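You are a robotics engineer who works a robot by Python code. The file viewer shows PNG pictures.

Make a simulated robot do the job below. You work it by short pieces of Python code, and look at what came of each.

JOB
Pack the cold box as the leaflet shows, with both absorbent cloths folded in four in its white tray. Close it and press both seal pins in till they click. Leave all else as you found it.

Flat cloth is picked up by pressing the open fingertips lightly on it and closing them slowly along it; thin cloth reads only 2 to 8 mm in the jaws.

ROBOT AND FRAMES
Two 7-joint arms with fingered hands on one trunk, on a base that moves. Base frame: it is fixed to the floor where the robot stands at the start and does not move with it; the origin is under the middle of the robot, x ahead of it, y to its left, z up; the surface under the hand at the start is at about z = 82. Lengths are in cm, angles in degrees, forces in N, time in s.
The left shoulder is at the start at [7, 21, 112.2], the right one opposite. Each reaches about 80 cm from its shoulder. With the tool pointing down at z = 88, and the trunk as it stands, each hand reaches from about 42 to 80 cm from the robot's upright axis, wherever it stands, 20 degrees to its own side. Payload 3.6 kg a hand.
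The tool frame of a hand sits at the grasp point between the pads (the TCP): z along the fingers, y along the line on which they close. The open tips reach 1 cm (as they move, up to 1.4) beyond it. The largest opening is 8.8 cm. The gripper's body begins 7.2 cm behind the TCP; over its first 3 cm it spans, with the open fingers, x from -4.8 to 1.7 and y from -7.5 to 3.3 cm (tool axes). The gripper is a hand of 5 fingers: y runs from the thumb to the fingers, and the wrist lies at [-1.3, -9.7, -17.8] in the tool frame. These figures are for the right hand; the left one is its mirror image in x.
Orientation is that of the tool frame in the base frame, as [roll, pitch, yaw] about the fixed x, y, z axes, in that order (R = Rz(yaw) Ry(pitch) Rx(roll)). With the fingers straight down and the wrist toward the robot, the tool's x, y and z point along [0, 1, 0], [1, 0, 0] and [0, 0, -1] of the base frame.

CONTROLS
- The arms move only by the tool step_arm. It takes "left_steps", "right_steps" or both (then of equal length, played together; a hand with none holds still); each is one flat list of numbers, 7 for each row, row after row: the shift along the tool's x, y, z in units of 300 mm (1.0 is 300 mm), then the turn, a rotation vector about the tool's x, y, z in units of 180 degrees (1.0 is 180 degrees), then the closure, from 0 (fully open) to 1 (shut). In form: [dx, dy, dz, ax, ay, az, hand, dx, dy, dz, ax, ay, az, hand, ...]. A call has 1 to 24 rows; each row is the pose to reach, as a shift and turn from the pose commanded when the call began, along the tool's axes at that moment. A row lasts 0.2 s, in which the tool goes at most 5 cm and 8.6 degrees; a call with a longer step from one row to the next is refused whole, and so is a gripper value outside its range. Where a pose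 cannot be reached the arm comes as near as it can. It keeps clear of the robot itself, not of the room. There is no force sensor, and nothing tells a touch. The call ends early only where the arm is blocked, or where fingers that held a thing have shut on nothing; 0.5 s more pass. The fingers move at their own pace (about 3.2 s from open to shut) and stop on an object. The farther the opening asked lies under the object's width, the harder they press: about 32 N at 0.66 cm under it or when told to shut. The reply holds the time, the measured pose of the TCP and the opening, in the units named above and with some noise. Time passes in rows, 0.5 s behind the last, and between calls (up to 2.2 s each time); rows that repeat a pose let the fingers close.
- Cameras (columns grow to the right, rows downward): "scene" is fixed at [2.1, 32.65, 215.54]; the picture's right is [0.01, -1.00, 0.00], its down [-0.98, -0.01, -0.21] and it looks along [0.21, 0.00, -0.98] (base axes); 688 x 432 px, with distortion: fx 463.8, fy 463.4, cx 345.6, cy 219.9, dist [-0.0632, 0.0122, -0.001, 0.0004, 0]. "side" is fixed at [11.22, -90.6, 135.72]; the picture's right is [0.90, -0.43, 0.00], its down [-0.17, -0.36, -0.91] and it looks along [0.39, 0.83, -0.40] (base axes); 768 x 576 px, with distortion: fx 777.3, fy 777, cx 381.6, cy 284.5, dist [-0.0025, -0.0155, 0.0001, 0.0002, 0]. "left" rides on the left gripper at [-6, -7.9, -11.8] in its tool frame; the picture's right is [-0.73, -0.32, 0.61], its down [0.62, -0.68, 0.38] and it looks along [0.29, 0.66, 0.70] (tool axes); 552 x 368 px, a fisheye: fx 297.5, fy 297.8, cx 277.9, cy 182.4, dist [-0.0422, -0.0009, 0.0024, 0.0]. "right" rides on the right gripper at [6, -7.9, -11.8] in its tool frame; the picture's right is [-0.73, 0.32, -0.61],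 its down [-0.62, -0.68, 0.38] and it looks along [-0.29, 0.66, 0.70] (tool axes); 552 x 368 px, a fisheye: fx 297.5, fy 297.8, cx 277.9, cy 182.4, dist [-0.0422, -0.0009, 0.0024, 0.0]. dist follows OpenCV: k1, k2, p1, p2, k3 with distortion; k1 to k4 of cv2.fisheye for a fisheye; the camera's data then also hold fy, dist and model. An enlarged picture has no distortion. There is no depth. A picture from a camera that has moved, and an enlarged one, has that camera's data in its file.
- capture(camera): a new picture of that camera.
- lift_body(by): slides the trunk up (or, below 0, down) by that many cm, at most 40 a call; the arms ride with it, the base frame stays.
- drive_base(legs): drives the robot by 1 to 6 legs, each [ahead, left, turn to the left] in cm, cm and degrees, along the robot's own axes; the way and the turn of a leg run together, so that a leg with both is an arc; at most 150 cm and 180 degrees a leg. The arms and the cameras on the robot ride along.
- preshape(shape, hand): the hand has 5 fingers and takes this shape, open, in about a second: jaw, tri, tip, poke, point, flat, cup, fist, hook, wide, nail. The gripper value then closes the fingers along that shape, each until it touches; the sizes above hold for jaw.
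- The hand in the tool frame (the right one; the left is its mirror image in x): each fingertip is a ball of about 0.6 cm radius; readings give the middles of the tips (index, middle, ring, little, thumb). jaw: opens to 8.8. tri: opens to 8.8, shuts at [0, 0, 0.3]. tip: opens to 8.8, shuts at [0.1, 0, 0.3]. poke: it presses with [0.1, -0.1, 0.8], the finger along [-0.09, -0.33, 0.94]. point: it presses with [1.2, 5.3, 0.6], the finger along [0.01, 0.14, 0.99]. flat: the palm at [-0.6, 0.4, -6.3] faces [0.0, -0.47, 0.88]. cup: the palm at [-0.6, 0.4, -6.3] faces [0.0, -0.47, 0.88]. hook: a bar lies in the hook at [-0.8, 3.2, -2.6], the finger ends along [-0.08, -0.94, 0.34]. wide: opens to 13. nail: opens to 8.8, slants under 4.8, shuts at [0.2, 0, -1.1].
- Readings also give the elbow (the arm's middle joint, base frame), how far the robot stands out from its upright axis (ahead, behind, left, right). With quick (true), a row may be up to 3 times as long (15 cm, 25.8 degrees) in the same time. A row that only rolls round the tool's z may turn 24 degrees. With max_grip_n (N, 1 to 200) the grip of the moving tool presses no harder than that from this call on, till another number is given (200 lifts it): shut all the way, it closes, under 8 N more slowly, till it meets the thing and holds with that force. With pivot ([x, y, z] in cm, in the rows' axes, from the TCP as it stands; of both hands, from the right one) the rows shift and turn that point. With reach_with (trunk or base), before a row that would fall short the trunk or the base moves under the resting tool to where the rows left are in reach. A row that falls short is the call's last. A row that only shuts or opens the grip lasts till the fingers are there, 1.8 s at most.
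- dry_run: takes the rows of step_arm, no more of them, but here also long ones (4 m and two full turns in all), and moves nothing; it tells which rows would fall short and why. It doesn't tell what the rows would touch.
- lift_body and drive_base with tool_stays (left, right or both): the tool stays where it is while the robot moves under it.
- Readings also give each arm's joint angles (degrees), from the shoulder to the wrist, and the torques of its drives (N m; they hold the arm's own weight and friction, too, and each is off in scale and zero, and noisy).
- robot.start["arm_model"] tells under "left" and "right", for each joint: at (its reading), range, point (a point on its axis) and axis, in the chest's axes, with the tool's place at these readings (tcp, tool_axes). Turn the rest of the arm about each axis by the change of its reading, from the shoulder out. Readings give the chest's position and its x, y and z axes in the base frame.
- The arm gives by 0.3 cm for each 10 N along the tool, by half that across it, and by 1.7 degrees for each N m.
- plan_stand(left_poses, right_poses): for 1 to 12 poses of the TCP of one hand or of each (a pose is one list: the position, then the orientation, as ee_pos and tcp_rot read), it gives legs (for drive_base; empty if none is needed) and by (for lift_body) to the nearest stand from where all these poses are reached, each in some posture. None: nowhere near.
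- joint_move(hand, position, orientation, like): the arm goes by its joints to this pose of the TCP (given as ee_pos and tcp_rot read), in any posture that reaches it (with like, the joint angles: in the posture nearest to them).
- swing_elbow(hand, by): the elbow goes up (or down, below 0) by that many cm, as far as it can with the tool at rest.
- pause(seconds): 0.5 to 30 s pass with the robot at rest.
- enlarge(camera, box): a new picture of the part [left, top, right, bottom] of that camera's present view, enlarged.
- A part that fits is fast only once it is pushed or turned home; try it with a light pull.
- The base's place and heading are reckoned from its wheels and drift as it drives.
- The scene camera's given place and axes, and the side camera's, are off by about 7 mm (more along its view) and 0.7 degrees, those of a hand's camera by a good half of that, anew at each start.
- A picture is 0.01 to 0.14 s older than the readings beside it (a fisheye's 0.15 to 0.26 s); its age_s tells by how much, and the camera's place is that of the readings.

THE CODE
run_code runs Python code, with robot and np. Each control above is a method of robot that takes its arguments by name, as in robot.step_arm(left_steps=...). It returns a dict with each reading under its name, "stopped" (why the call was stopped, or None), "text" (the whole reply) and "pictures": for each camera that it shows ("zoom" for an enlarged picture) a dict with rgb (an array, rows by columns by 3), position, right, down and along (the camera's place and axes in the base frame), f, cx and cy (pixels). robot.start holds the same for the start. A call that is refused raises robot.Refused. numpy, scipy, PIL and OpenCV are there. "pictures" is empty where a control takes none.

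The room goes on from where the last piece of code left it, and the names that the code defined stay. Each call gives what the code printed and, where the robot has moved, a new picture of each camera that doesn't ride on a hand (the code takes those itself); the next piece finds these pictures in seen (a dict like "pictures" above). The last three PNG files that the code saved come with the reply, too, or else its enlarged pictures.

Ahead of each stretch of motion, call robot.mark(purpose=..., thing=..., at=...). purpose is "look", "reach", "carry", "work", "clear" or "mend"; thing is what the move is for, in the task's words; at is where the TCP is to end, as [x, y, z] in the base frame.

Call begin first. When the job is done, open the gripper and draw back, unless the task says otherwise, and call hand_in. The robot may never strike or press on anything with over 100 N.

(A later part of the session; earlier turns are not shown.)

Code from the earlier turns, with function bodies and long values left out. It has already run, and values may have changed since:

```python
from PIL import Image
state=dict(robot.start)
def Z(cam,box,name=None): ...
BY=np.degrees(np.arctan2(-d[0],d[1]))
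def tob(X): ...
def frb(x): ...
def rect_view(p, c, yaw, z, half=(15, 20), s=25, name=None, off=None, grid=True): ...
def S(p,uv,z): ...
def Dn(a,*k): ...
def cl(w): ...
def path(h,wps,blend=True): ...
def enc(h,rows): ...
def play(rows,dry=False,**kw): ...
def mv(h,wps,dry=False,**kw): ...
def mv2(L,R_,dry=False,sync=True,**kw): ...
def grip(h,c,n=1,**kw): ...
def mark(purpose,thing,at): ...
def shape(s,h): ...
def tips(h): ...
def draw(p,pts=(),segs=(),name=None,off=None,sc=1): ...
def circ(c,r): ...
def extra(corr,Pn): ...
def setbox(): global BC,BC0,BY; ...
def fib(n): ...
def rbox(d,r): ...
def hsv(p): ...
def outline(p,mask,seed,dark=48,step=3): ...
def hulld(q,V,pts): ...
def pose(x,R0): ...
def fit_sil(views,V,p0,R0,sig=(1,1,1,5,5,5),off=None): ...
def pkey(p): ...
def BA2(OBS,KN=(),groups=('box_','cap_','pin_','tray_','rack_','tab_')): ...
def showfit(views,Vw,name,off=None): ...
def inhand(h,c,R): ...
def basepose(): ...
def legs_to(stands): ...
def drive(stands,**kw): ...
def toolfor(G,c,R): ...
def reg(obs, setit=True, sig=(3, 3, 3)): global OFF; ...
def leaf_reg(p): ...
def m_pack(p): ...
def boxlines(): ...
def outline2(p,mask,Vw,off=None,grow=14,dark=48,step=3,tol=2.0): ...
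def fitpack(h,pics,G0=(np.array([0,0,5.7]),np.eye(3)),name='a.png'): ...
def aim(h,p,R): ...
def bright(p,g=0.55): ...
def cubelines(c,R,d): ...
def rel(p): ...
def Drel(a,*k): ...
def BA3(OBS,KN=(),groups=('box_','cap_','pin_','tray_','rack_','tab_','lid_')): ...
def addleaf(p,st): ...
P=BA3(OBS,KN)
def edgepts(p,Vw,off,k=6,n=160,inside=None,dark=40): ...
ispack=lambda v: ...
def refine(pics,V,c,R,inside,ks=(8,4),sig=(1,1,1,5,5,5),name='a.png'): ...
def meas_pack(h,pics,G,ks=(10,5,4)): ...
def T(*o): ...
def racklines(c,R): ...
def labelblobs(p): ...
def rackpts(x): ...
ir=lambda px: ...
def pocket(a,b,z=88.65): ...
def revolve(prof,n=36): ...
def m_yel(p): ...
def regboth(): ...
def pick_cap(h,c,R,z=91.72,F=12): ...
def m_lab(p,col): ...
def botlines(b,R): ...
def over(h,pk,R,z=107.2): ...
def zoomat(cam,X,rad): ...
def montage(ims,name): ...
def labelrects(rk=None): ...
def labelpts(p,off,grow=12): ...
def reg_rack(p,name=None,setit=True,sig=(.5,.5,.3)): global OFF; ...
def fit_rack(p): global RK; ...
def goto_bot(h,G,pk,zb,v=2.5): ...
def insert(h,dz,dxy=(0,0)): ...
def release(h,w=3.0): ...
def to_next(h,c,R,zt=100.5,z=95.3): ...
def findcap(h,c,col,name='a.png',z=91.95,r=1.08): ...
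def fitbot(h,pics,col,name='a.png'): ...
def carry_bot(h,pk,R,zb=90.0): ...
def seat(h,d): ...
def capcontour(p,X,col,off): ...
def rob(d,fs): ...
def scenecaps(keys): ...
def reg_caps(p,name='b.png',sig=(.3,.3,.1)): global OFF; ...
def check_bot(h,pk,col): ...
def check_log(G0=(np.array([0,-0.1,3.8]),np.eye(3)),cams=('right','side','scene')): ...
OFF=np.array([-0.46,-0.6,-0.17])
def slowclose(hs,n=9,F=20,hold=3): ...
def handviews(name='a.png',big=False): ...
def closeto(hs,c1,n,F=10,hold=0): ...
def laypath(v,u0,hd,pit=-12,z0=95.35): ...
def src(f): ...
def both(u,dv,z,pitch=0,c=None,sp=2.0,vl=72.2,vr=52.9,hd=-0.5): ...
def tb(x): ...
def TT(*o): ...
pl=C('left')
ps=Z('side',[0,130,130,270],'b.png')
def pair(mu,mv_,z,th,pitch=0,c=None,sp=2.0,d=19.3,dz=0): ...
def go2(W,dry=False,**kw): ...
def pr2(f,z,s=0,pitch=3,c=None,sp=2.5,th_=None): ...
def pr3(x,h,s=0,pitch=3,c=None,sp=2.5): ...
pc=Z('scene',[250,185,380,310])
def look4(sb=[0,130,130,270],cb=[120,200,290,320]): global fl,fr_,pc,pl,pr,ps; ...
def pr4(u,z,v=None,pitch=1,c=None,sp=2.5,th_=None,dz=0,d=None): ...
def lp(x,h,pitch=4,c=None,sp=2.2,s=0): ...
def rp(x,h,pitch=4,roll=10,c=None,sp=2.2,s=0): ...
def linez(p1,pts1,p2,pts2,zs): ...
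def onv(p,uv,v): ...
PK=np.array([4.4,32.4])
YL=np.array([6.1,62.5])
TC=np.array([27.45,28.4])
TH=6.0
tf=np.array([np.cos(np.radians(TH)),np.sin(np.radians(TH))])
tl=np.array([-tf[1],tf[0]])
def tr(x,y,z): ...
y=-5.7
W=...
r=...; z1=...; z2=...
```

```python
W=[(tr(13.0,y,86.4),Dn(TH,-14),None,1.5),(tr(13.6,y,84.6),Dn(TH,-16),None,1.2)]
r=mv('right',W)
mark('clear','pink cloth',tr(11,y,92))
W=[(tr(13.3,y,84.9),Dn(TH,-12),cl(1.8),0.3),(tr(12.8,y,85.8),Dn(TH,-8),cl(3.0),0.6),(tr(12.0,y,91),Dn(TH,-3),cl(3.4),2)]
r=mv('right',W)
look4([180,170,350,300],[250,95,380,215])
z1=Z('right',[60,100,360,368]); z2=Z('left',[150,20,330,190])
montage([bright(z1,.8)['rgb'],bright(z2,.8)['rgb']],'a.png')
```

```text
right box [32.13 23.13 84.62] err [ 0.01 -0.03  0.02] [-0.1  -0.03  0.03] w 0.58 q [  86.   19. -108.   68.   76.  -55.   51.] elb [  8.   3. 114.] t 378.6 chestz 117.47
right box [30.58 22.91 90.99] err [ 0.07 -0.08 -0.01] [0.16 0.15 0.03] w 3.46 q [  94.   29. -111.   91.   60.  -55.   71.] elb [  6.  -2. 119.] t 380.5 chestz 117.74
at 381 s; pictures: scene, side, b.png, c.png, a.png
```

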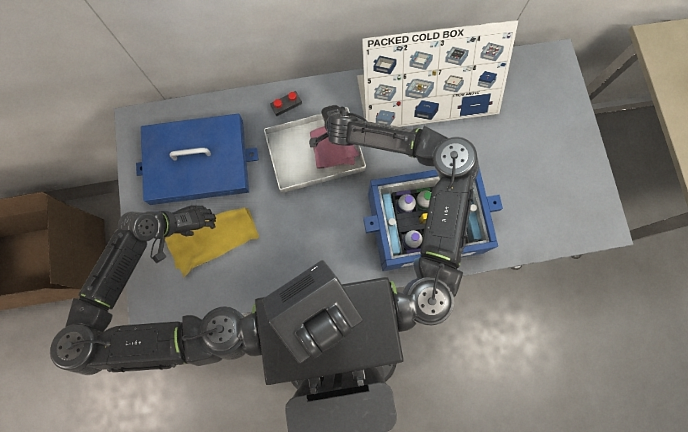

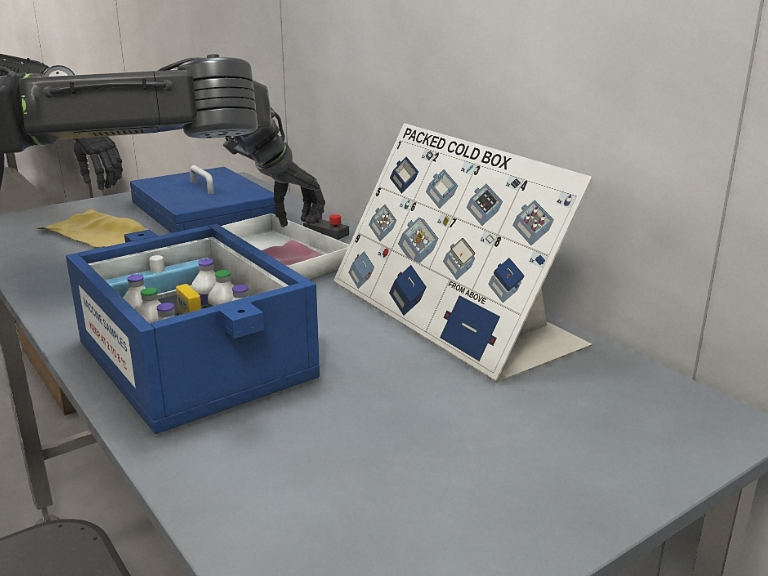

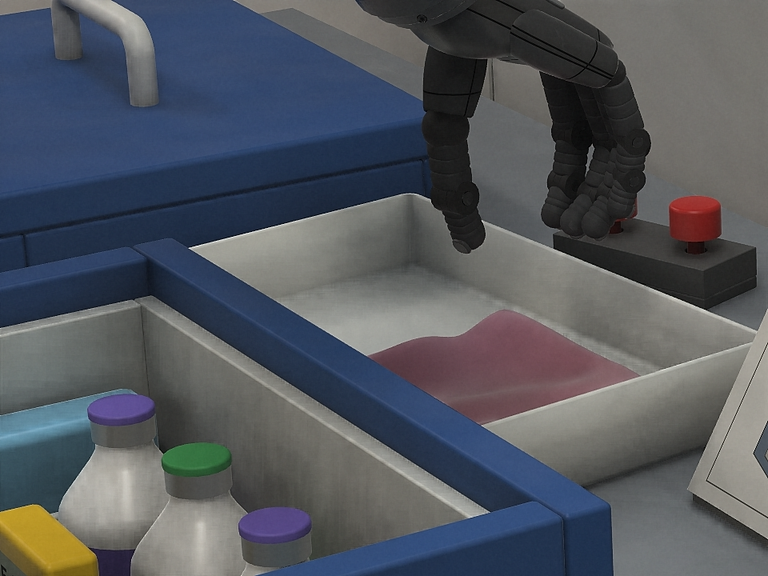

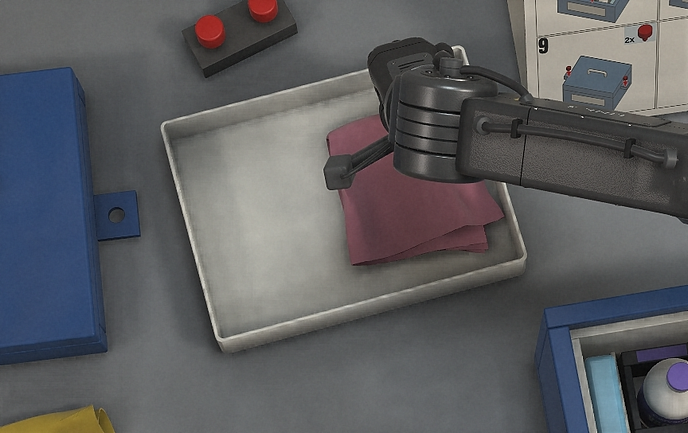

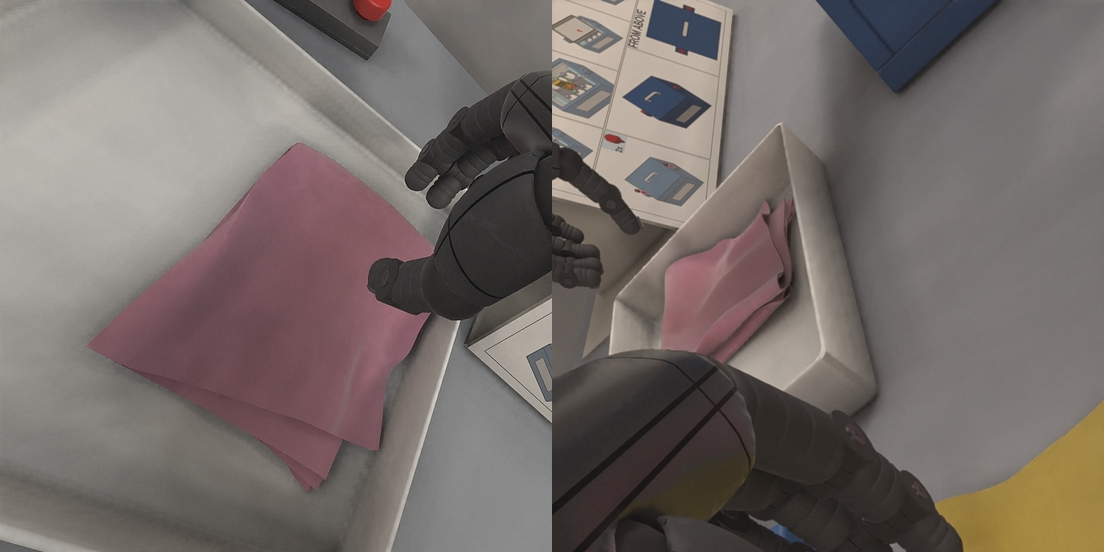

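```python
print({k_:tb(v).tolist() for k_,v in P.items() if k_.startswith(('leaf','tray'))})
mark('reach','yellow cloth',frb([*YL,82.75]))
L=[(frb([*YL,88]),Dn(-77,0.7),cl(5.4),3),(frb([*YL,85.0]),Dn(-77,0.7),None,2),(frb([*YL,83.6]),Dn(-77,0.7),None,1.0)]
R_=[(frb([27.5,19,96]),Dn(45,0),cl(3.4),3),(frb([26.5,16,97]),Dn(85,0),None,3),(frb([26.5,15.6,97]),Dn(96,0),None,3)]
r=mv2(L,R_,dry=True)
if 'every row' in r['text']:
    r=mv2(L,R_,max_grip_n=14)
    r=mv('left',[(frb([*YL,82.75]),None,None,0.5)])
    print(np.array(state['left_fingertips'])[[0,1,2,4]].tolist())
```

```text
{'leaf(240, 220)': [39.9, 0.5, 98.1], 'leaf(240, 360)': [35.5, 0.6, 90.4], 'leaf(240, 480)': [31.7, 0.6, 83.9], 'leaf(240, 90)': [44.0, 0.4, 105.2], 'leaf(400, 220)': [39.7, -9.1, 98.1], 'leaf(400, 360)': [35.3, -9.0, 90.5], 'leaf(400, 480)': [31.5, -8.9, 83.9], 'leaf(400, 90)': [43.8, -9.2, 105.2], 'leaf(570, 220)': [39.5, -19.3, 98.2], 'leaf(570, 360)': [35.1, -19.2, 90.5], 'leaf(570, 480)': [31.3, -19.2, 83.9], 'leaf(570, 90)': [43.6, -19.4, 105.3], 'leaf(720, 220)': [39.3, -28.3, 98.2], 'leaf(720, 360)': [34.9, -28.2, 90.5], 'leaf(720, 90)': [43.4, -28.4, 105.3], 'leaf(90, 220)': [40.1, 9.5, 98.0], 'leaf(90, 360)': [35.7, 9.6, 90.4], 'leaf(90, 480)': [31.9, 9.6, 83.8], 'leaf(90, 90)': [44.2, 9.4, 105.1], 'tray_FL': [35.7, 42.2, 85.8], 'tray_FR': [38.4, 16.5, 85.8], 'tray_NL': [16.4, 40.3, 85.8], 'tray_NR': [19.2, 14.5, 85.8]}
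13 rows; every row is in reach
left fingertips at the last pose, as now bent (base frame): [[24.9, 69.1, 83.3], [26.2, 69.6, 83.3], [27.4, 70.2, 83.7], [28.7, 70.5, 84.8], [23.0, 74.7, 83.4]]
right fingertips at the last pose, as now bent (base frame): [[51.7, 31.7, 96.7], [53.1, 32.1, 96.7], [54.4, 32.5, 96.9], [55.6, 33.1, 98.0], [53.6, 27.4, 96.8]]
left box [ 6.11 62.47 83.56] err [ 0.01 -0.02 -0.04] [-0.14 -0.17  0.03] w 5.29 q [  69.   88. -100.  114.  117.  -42.  -74.] elb [-18.  83. 116.] t 384.1 chestz 117.53
right box [26.49 15.53 97.  ] err [ 0.01 -0.07  0.  ] [0.23 0.28 0.13] w 3.46 q [ 89.  41. -93.  75. 125. -71. -70.] elb [  3.  -7. 117.] t 384.1 chestz 117.53
left box [ 6.14 62.37 83.07] err [ 0.06 -0.12  0.32] [-0.01 -0.22  0.03] w 5.29 q [  68.   87. -100.  114.  117.  -41.  -74.] elb [-18.  83. 116.] t 384.9 chestz 117.55
[[-0.48, 3.28, 0.34], [1.01, 3.3, 0.19], [2.39, 3.45, 0.03], [0.09, -3.39, 0.18]]
at 385 s; pictures: scene, side
```

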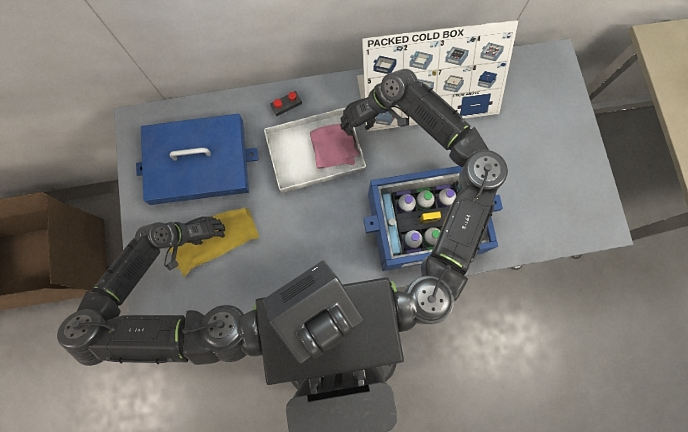

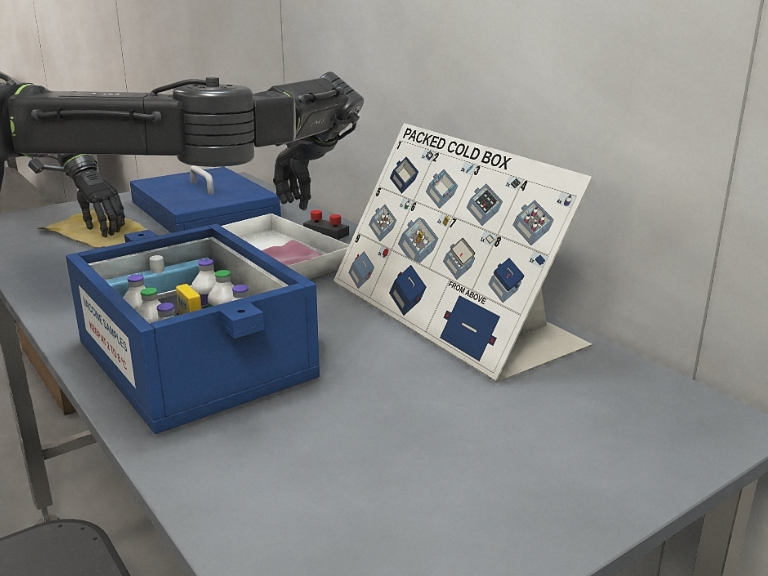

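```python
r=closeto(['left'],cl(3.4),2,F=14)
r=grip('left',cl(0.3),max_grip_n=10)
z1=Z('left',[172,100,472,368]); z2=Z('side',[30,180,160,270]); 
montage([bright(z1,.8)['rgb'],z2['rgb']],'a.png')
pc=Z('scene',[150,185,290,290],'b.png')
```

```text
left box [ 6.14 62.33 82.97] err [ 0.07 -0.15  0.22] [-0.19 -0.3  -0.07] w 2.3 q [  68.   87. -100.  114.  117.  -41.  -74.] elb [-18.  83. 115.] t 386.1 chestz 117.54
left [[-0.33, 1.52, 0.22], [0.99, 1.72, 0.25], [2.3, 1.53, 0.05], [-0.09, -0.92, -0.01]]
left box [ 6.15 62.38 82.93] err [ 0.07 -0.1   0.18] [-0.19 -0.3   0.03] w 1.62 q [  68.   87. -100.  114.  117.  -41.  -74.] elb [-18.  83. 115.] t 387.0 chestz 117.54
at 387 s; pictures: scene, side, a.png, b.png
```

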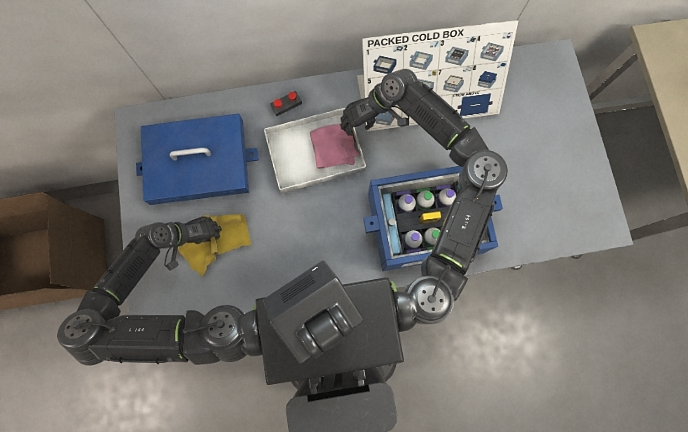

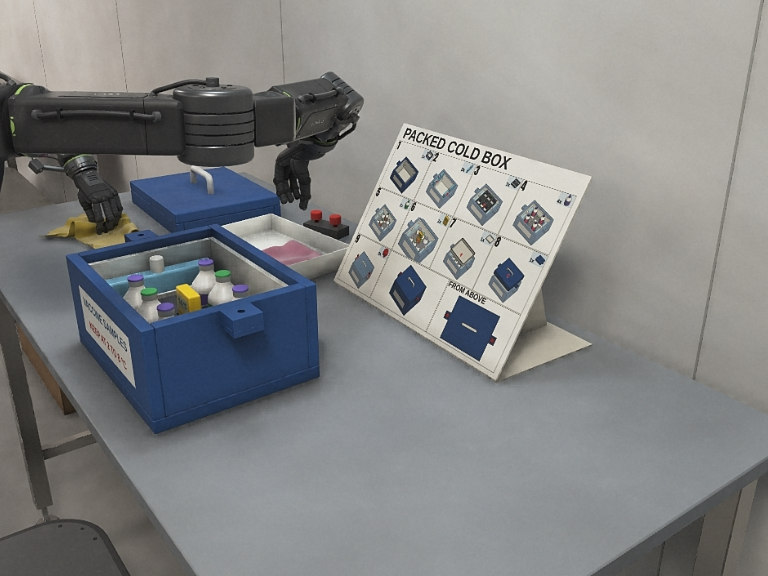

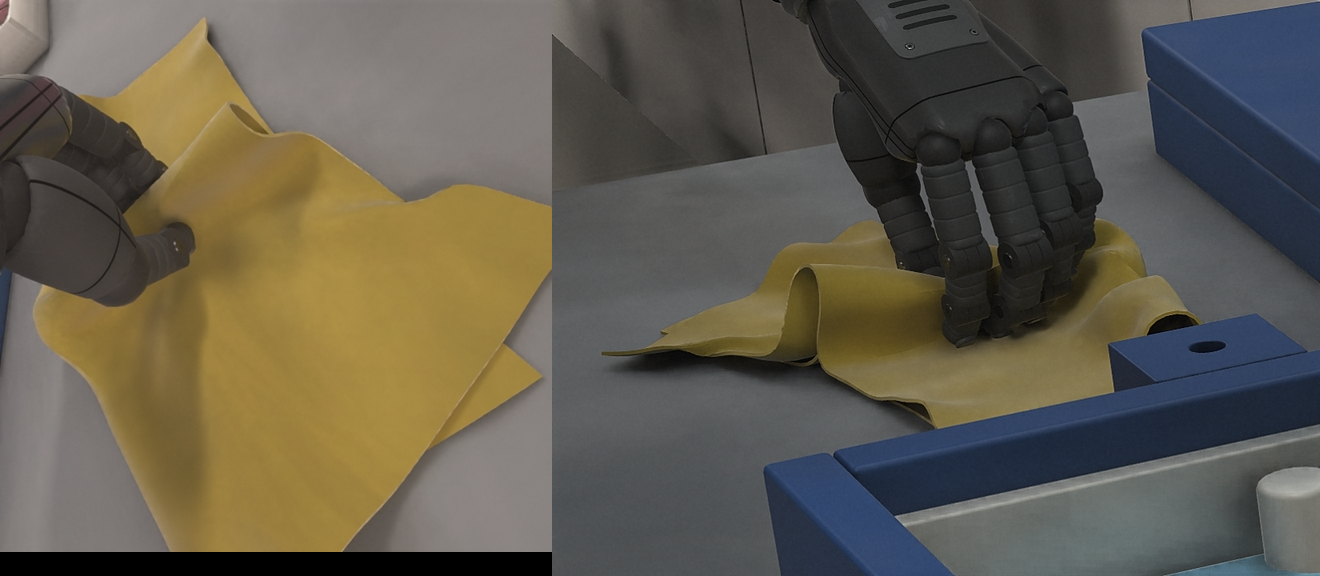

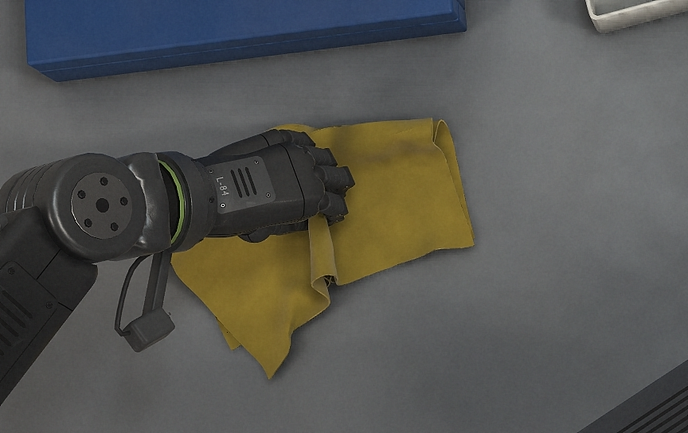

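```python
mark('work','yellow cloth',frb([6,60,98]))
r=mv('left',[(frb([*YL,83.5]),None,None,0.4),(frb([*YL,86]),None,None,1.3),(frb([6.1,61,98]),Dn(-70,0),None,2.6)])
print(np.array(state['left_fingertips'])[[0,1,2,4]].tolist())
z1=Z('left',[172,100,472,368]); z2=Z('side',[30,150,170,260]); z3=Z('right',[200,0,400,150])
montage([bright(z1,.8)['rgb'],z2['rgb']],'a.png')
pc=Z('scene',[150,185,290,290],'b.png'); Image.fromarray(bright(z3,.8)['rgb']).save('c.png')
```

```text
left box [ 6.12 60.91 98.05] err [ 0.03 -0.08  0.05] [-0.05  0.09  0.03] w 1.04 q [ 79.  97. -83. 128. 115. -58. -47.] elb [-22.  83. 118.] t 390.0 chestz 117.53
[[-0.53, 1.02, 0.23], [0.89, 0.85, 0.22], [2.37, 0.67, 0.13], [-0.06, -0.32, 0.03]]
at 391 s; pictures: scene, side, a.png, b.png, c.png
```

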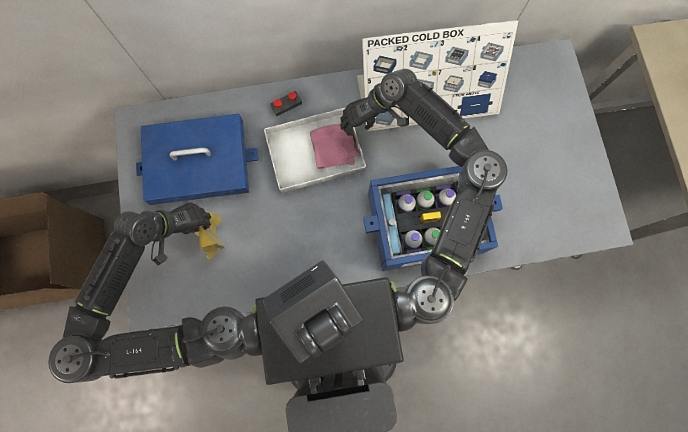

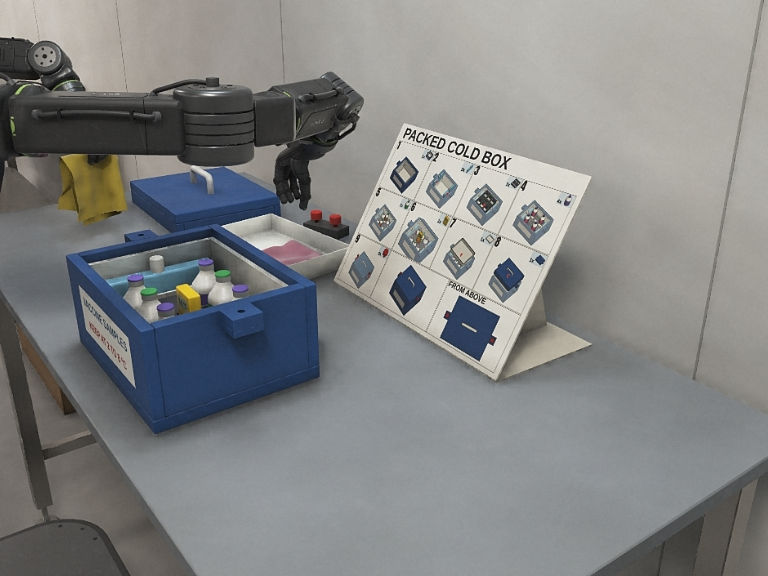

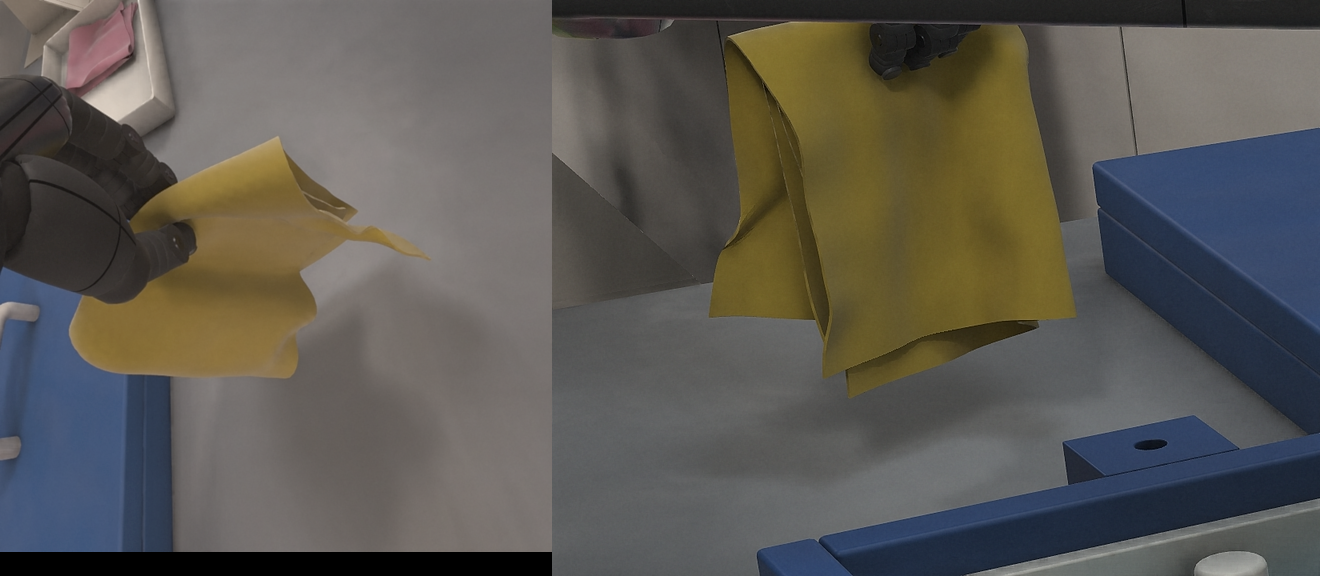

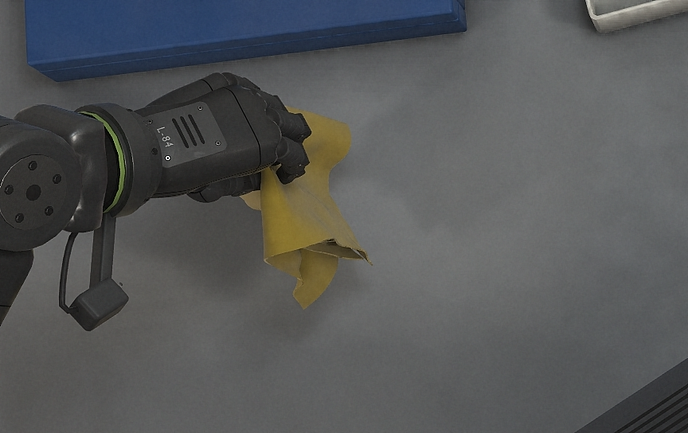

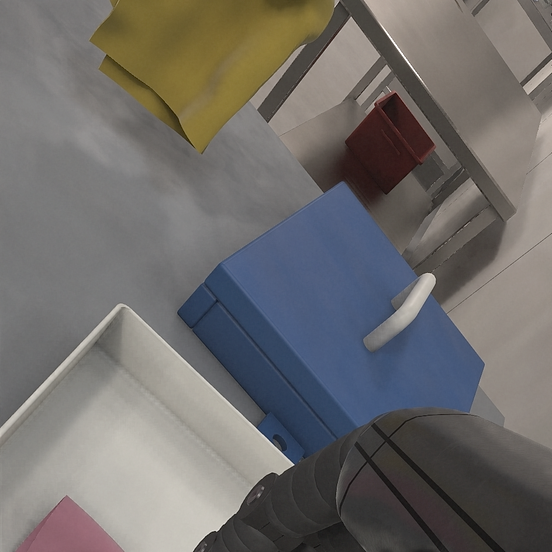

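```python
y=5.9
W=[(frb([8.5,46,98]),Dn(-28,0),None,3.8),(tr(-5.5,y,95.6),Dn(TH,0),None,3),(tr(0,y,94.3),Dn(TH,0),None,2),(tr(5,y,92.5),Dn(TH,-3),None,2),(tr(8.5,y,90.4),Dn(TH,-6),None,1.8),(tr(11.9,y,88.5),Dn(TH,-10),None,1.6)]
mark('carry','yellow cloth',tr(13.6,y,84.6))
r=mv('left',W,dry=True)
if 'every row' in r['text']:
    r=mv('left',W)
    look4([180,170,350,300],[250,95,380,215])
    z1=Z('left',[192,100,492,368]); z2=Z('right',[170,60,400,290])
    montage([bright(z1,.8)['rgb'],bright(z2,.8)['rgb']],'a.png')
```

```text
22 rows; left hand would fall short: row 5, 6, 7, 8, 9, 10 (row 5: joint 4 at its end (1 is at the shoulder); short by 1.6 cm and 4.0 degrees; another posture of the arm reaches the last pose; with reach_with the robot looks for a place from which the rows are in reach)
left fingertips at the last pose, as now bent (base frame): [[53.1, 48.5, 88.1], [52.6, 49.8, 88.2], [52.0, 51.1, 88.3], [52.0, 52.4, 89.5], [51.7, 48.5, 88.6]]
at 391 s; pictures: scene, side
```

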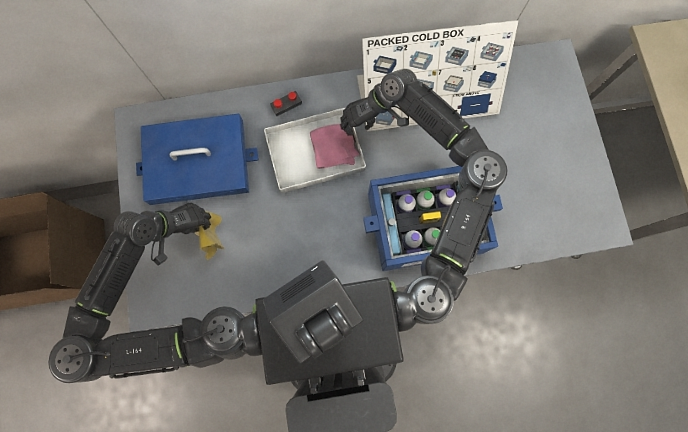

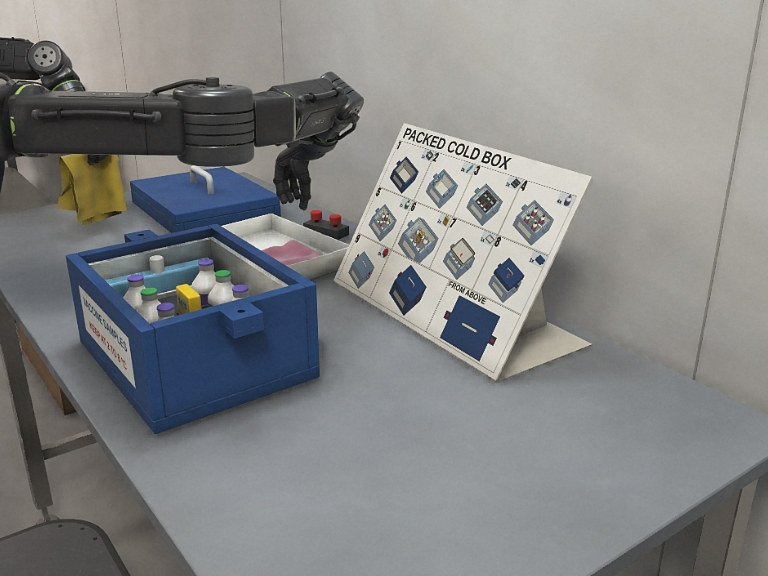

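```python
W=[(frb([11,47,98]),Dn(-48,-6),None,3.8),(tr(-4.8,y+0.5,95.8),Dn(-6,-12),None,3),(tr(0,y,94.3),Dn(TH,-10),None,2),(tr(5,y,92.5),Dn(TH,-6),None,2),(tr(8.5,y,90.4),Dn(TH,-7),None,1.8),(tr(11.9,y,88.5),Dn(TH,-10),None,1.6)]
r=mv('left',W,dry=True)
if 'every row' in r['text']:
    r=mv('left',W)
    look4([180,170,350,300],[250,95,380,215])
    z1=Z('left',[192,100,492,368]); z2=Z('right',[170,60,400,290])
    montage([bright(z1,.8)['rgb'],bright(z2,.8)['rgb']],'a.png')
```

```text
21 rows; every row is in reach
left fingertips at the last pose, as now bent (base frame): [[53.1, 48.5, 88.1], [52.6, 49.8, 88.2], [52.0, 51.1, 88.3], [52.0, 52.4, 89.5], [51.7, 48.5, 88.6]]
left box [29.23 34.29 88.53] err [ 0.05 -0.22  0.03] [ 0.06 -0.19 -0.07] w 1.04 q [  94.   16. -114.   83.   68.  -61.   84.] elb [  9.  59. 119.] t 396.3 chestz 117.53
at 396 s; pictures: scene, side, b.png, c.png, a.png
```

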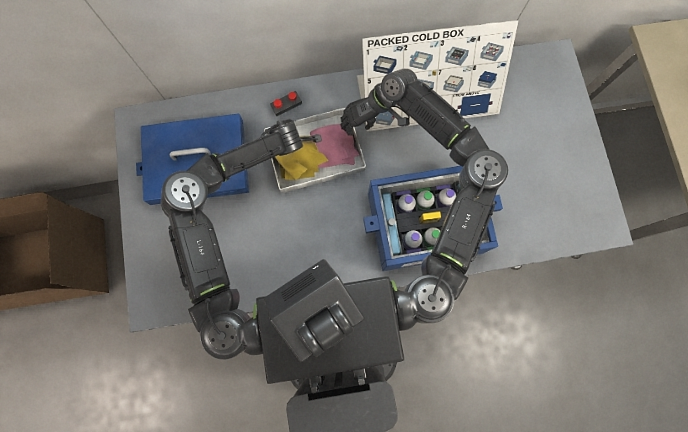

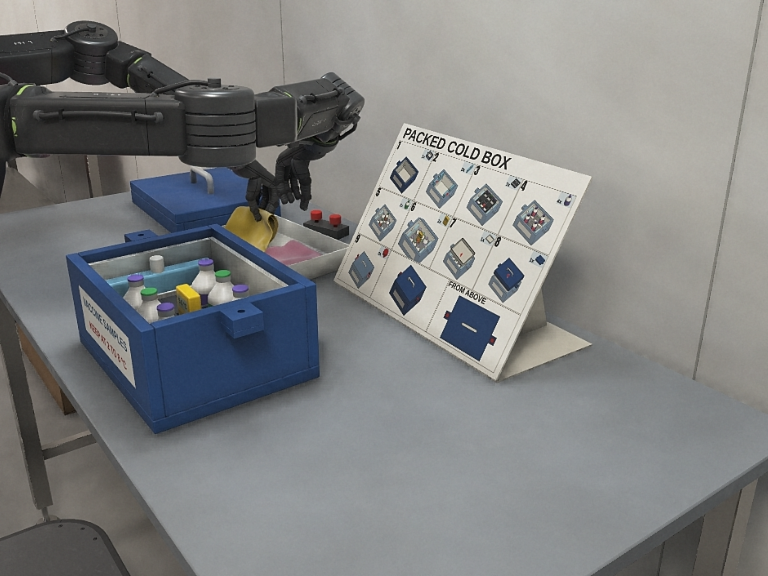

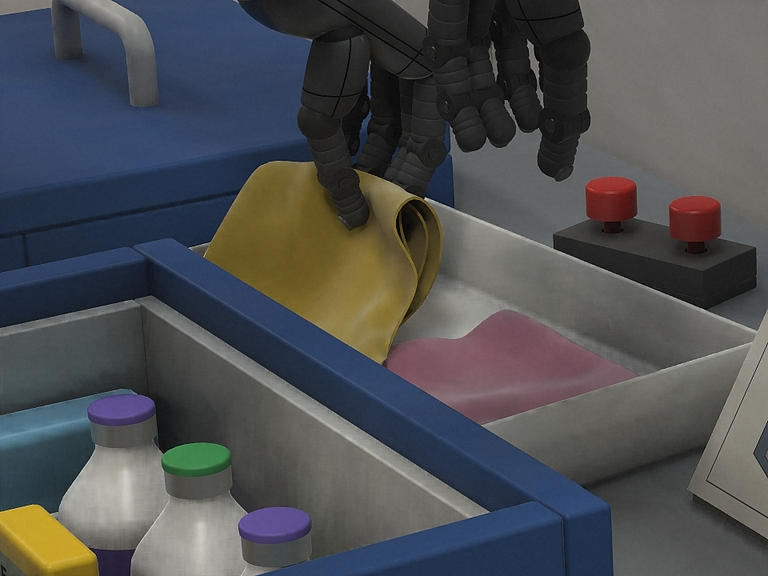

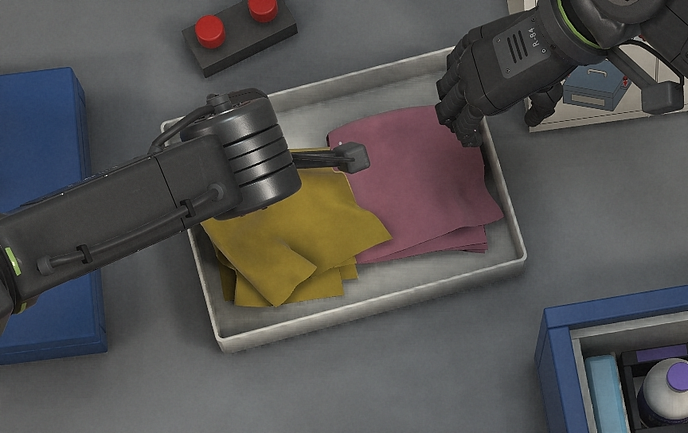

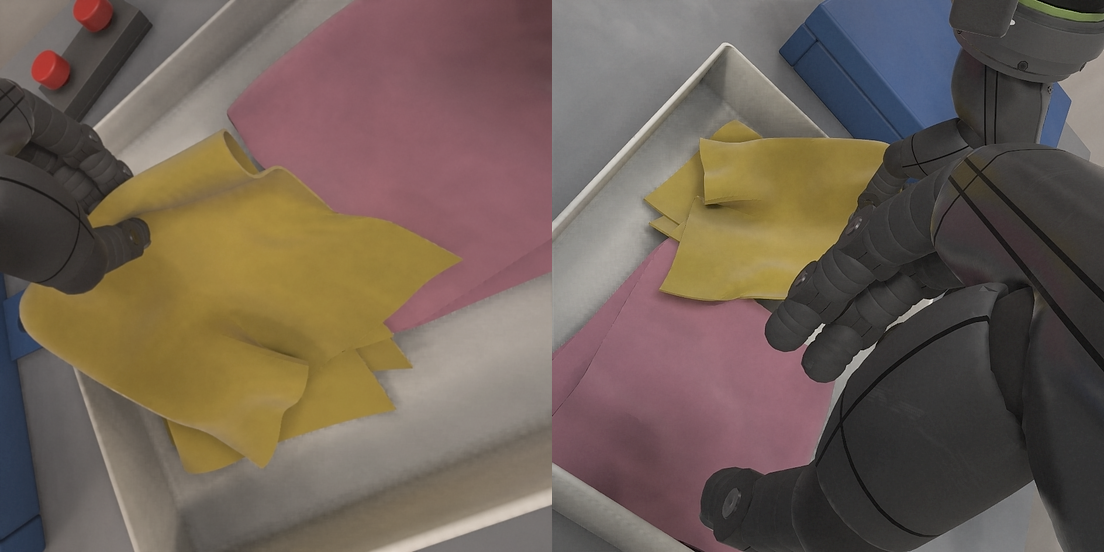

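```python
W=[(tr(13.3,5.6,86.5),Dn(TH-3,-14),None,1.5),(tr(13.9,5.4,84.7),Dn(TH-5,-16),None,1.2)]
r=mv('left',W)
mark('clear','yellow cloth',tr(10,7,92))
W=[(tr(13.5,5.4,85.0),Dn(TH-5,-12),cl(1.9),0.3),(tr(12.9,5.4,85.9),Dn(TH-5,-8),cl(3.0),0.6),(tr(10.5,7,92),Dn(TH-8,-3),cl(3.4),2)]
r=mv('left',W)
look4([180,170,350,300],[250,95,380,215])
z1=Z('left',[232,100,502,368]); z2=Z('right',[170,60,400,290])
montage([bright(z1,.8)['rgb'],bright(z2,.8)['rgb']],'a.png')
```

```text
left box [31.27 34.08 84.7 ] err [ 0.04 -0.14  0.  ] [-0.18 -0.14  0.03] w 1.04 q [  87.   12. -112.   67.   76.  -58.   65.] elb [  9.  56. 115.] t 397.9 chestz 117.53
left box [27.72 35.36 92.02] err [ 0.03 -0.1   0.02] [ 0.11 -0.08 -0.07] w 3.35 q [ 100.   22. -116.   97.   60.  -59.   86.] elb [  7.  62. 121.] t 399.9 chestz 117.47
at 400 s; pictures: scene, side, b.png, c.png, a.png
```

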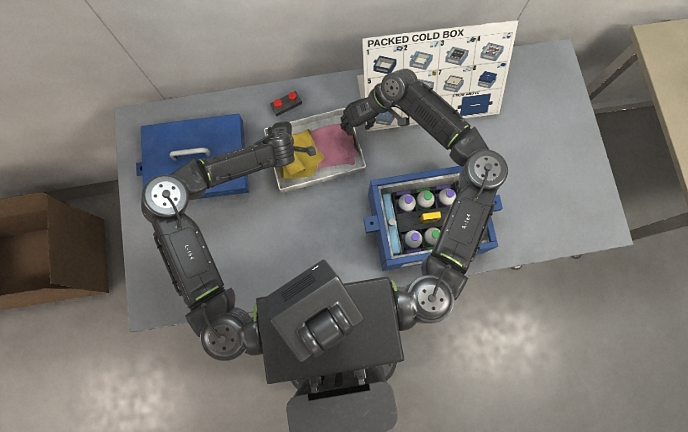

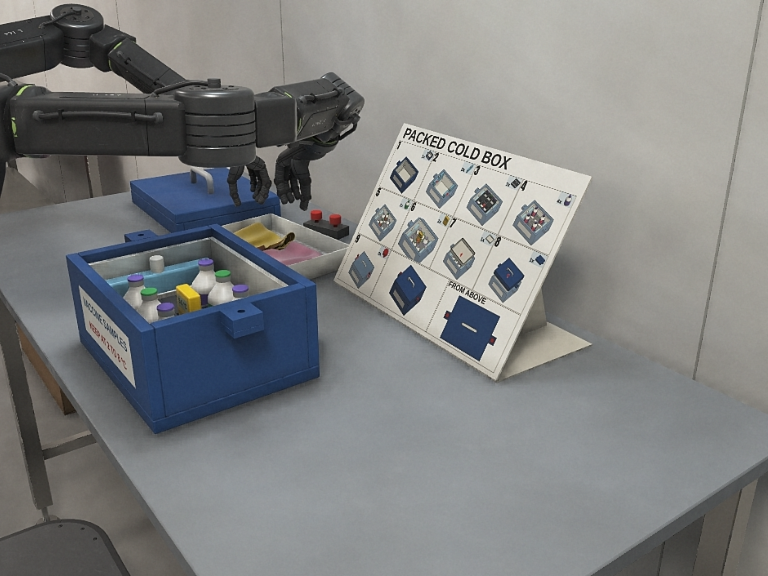

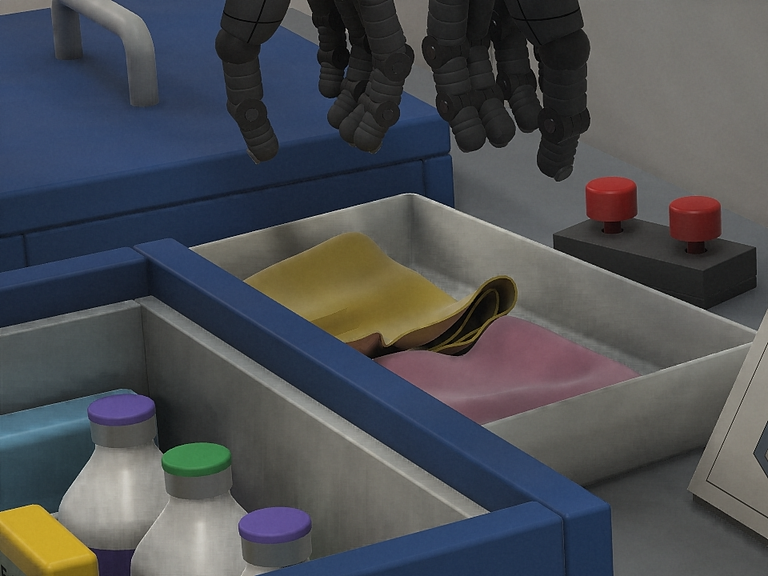

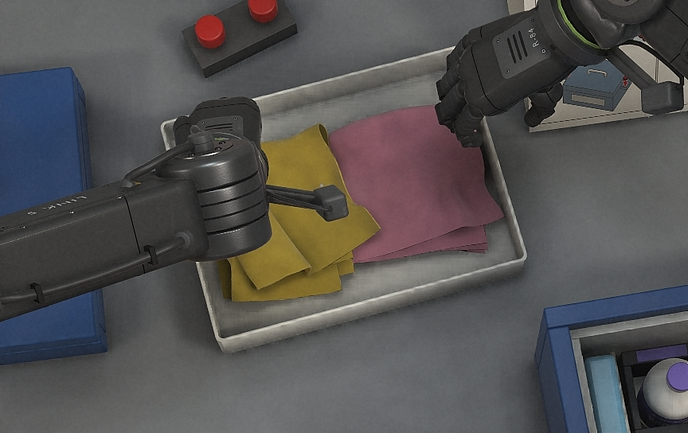

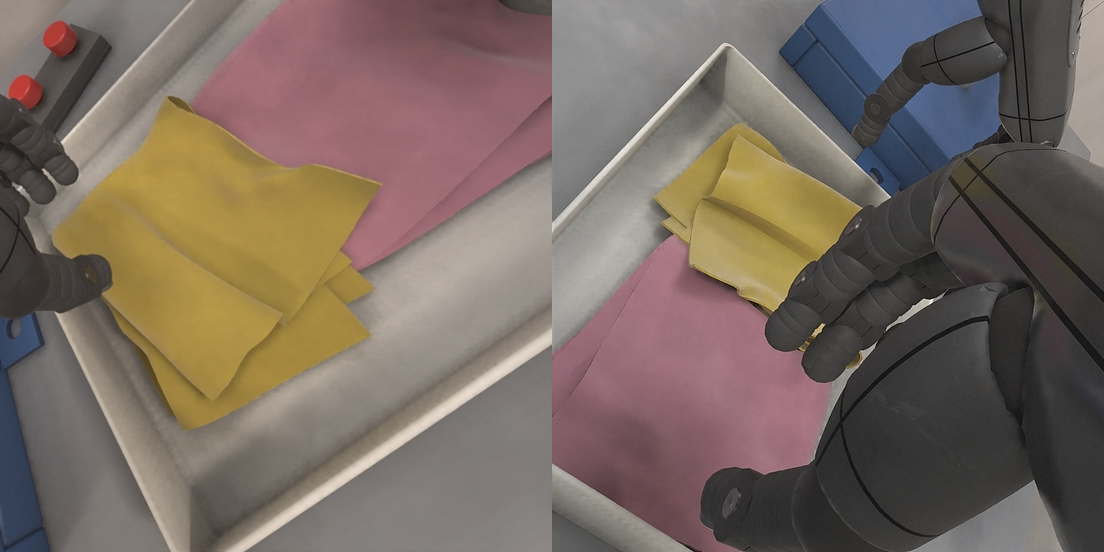

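```python
def ttr(X):
    q=tob(X)[:2]-TC; return np.round([q@tf+9.5,q@tl,X[2]],1)
def T2(*o):
    r=T(*o); return ttr(r[0]),np.round(r[1],2)
print('Y top corner',T2((z1,(382,184)),(pc,(381,230))),T2((z1,(382,184)),(z2,(690-552,264))))
print('Y 2',T2((z1,(351,262)),(pc,(353,254))))
print('Y 3',T2((z1,(374,289)),(pc,(354,272))),T2((z1,(374,289)),(z2,(663-552,221))))
print('Y 4',T2((z1,(371,335)),(pc,(341,290))),T2((z1,(371,335)),(z2,(654-552,199))))
print('Y spine corner top',T2((z1,(215,400)),(pc,(258,290))),'bottom',T2((z1,(188,428)),(pc,(235,301))))
print('Y pleat',T2((z1,(281,314)),(pc,(310,268))))
print('Y spine R',T2((z1,(168,96)),(pc,(319,124))),T2((z1,(168,96)),(ps,(503,276))))
print('P corners',[ttr(S(pc,q,z)) for q,z in [((504,216),83.5),((488,250),83),((486,253),82.6)]])
a=rect_view(pl,tr(9.5,0,83),BY+TH,83.2,(11,15),24,off=OFF); b=rect_view(pc,tr(9.5,0,83),BY+TH,83.2,(11,15),24)
montage([a,b],'a.png')
Z('scene',[275,125,345,190],'b.png'); Z('side',[225,210,325,275],'c.png')
```

```text
Y top corner (array([ 5.5, -2.3, 85.5]), array([0.12, 0.12])) (array([ 5.4, -2.3, 86. ]), array([0.11, 0.11]))
Y 2 (array([ 4.4,  0.6, 84.5]), array([0.03, 0.03]))
Y 3 (array([ 3.3,  0.8, 83.2]), array([0.04, 0.04])) (array([ 3.3,  0.8, 83.5]), array([0.02, 0.02]))
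Y 4 (array([ 2.2,  2.2, 82.7]), array([0.04, 0.04])) (array([ 2.2,  2.2, 82.8]), array([0.05, 0.05]))
Y spine corner top (array([ 3.6,  8.9, 84.2]), array([0.01, 0.01])) bottom (array([ 3.4, 11. , 83.5]), array([0.01, 0.01]))
Y pleat (array([ 4.6,  4.3, 83.1]), array([0.01, 0.01]))
Y spine R (array([15.4,  0.4, 86.4]), array([0.01, 0.01])) (array([15.5,  0.4, 86.1]), array([0.15, 0.15]))
P corners [array([  4.5, -12.6,  83.5]), array([  2.2, -10.5,  83. ]), array([  2.1, -10.3,  82.6])]
at 400 s; pictures: a.png, b.png, c.png
```

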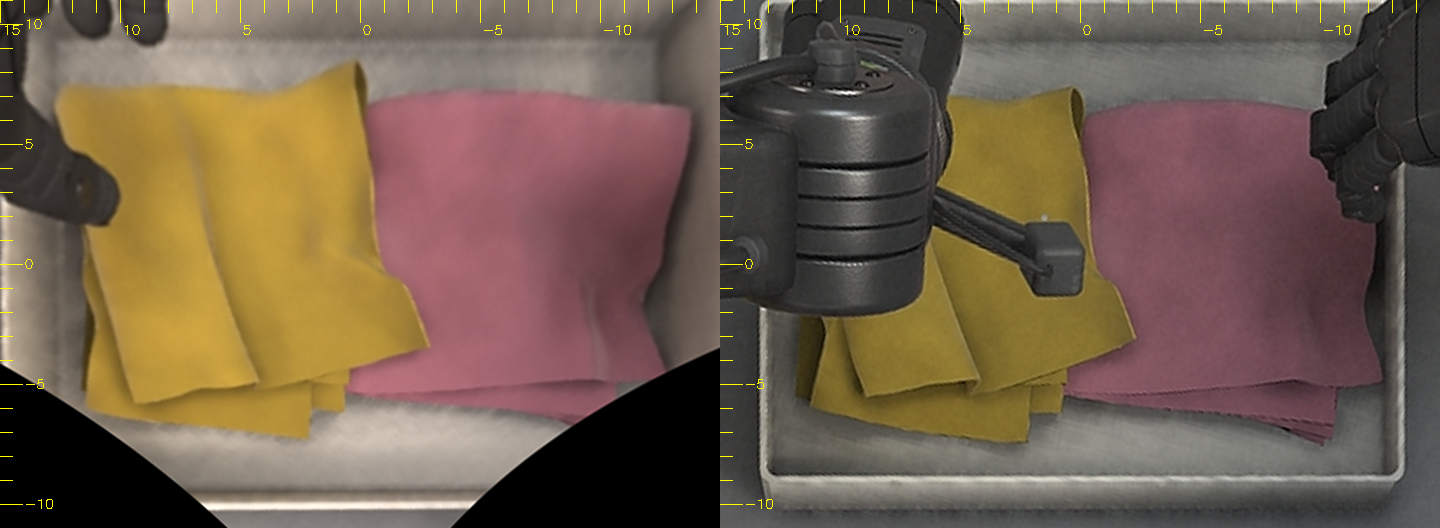

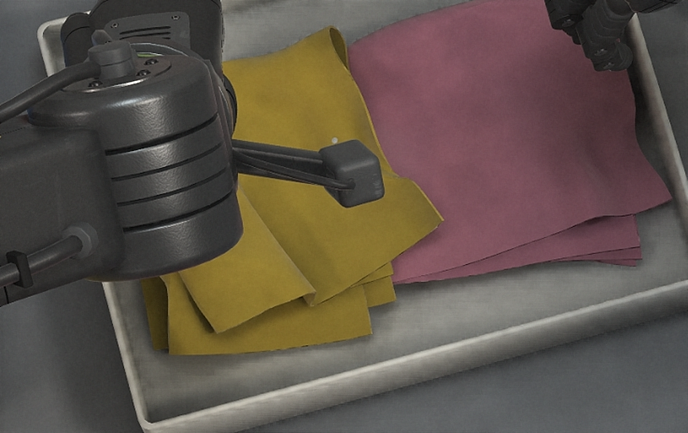

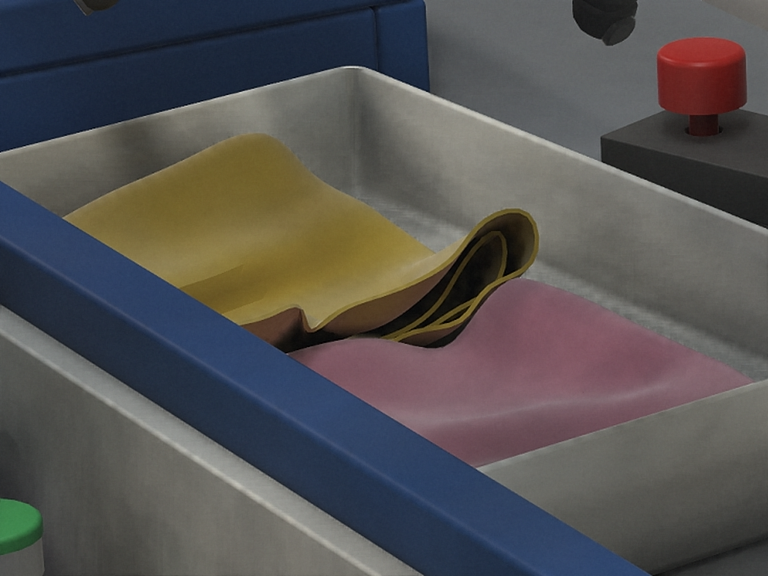

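```python
mark('work','yellow cloth',tr(5.8,-0.6,85.25))
W=[(tr(5.7,-0.6,88),Dn(TH+4,2),cl(2.3),2.5),(tr(5.7,-0.6,85.2),Dn(TH+4,2),None,1.2)]
r=mv('left',W,dry=True)
if 'every row' in r['text']:
    r=mv('left',W,max_grip_n=8)
    r=closeto(['left'],cl(1.5),1,F=8)
    r=grip('left',cl(0.3),max_grip_n=8)
    z1=Z('left',[222,150,402,330]); z2=Z('right',[190,90,370,270])
    montage([bright(z1,.8)['rgb'],bright(z2,.8)['rgb']],'a.png'); Z('side',[210,200,325,285],'c.png')
```

```text
8 rows; every row is in reach
left fingertips at the last pose, as now bent (base frame): [[50.3, 41.0, 85.0], [49.8, 42.3, 85.0], [49.3, 43.7, 85.2], [49.0, 44.9, 86.3], [45.8, 40.0, 84.9]]
left box [23.71 27.25 85.24] err [ 0.   -0.15  0.04] [0.02 0.22 0.13] w 2.27 q [  90.    5. -117.   92.   48.  -73.  113.] elb [  9.  53. 116.] t 402.0 chestz 117.52
left box [23.72 27.26 85.25] err [ 0.01 -0.14  0.05] [0.02 0.22 0.13] w 1.48 q [  90.    5. -117.   92.   48.  -73.  113.] elb [  9.  53. 116.] t 403.0 chestz 117.52
left [[-0.49, 1.45, 0.33], [0.94, 1.31, 0.26], [2.28, 1.24, 0.05], [-0.03, -1.37, 0.22]]
left box [23.72 27.26 85.25] err [ 0.01 -0.14  0.05] [0.02 0.22 0.13] w 0.4 q [  90.    5. -117.   92.   48.  -73.  113.] elb [  9.  53. 116.] t 404.3 chestz 117.52
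at 404 s; pictures: scene, side, a.png, c.png
```

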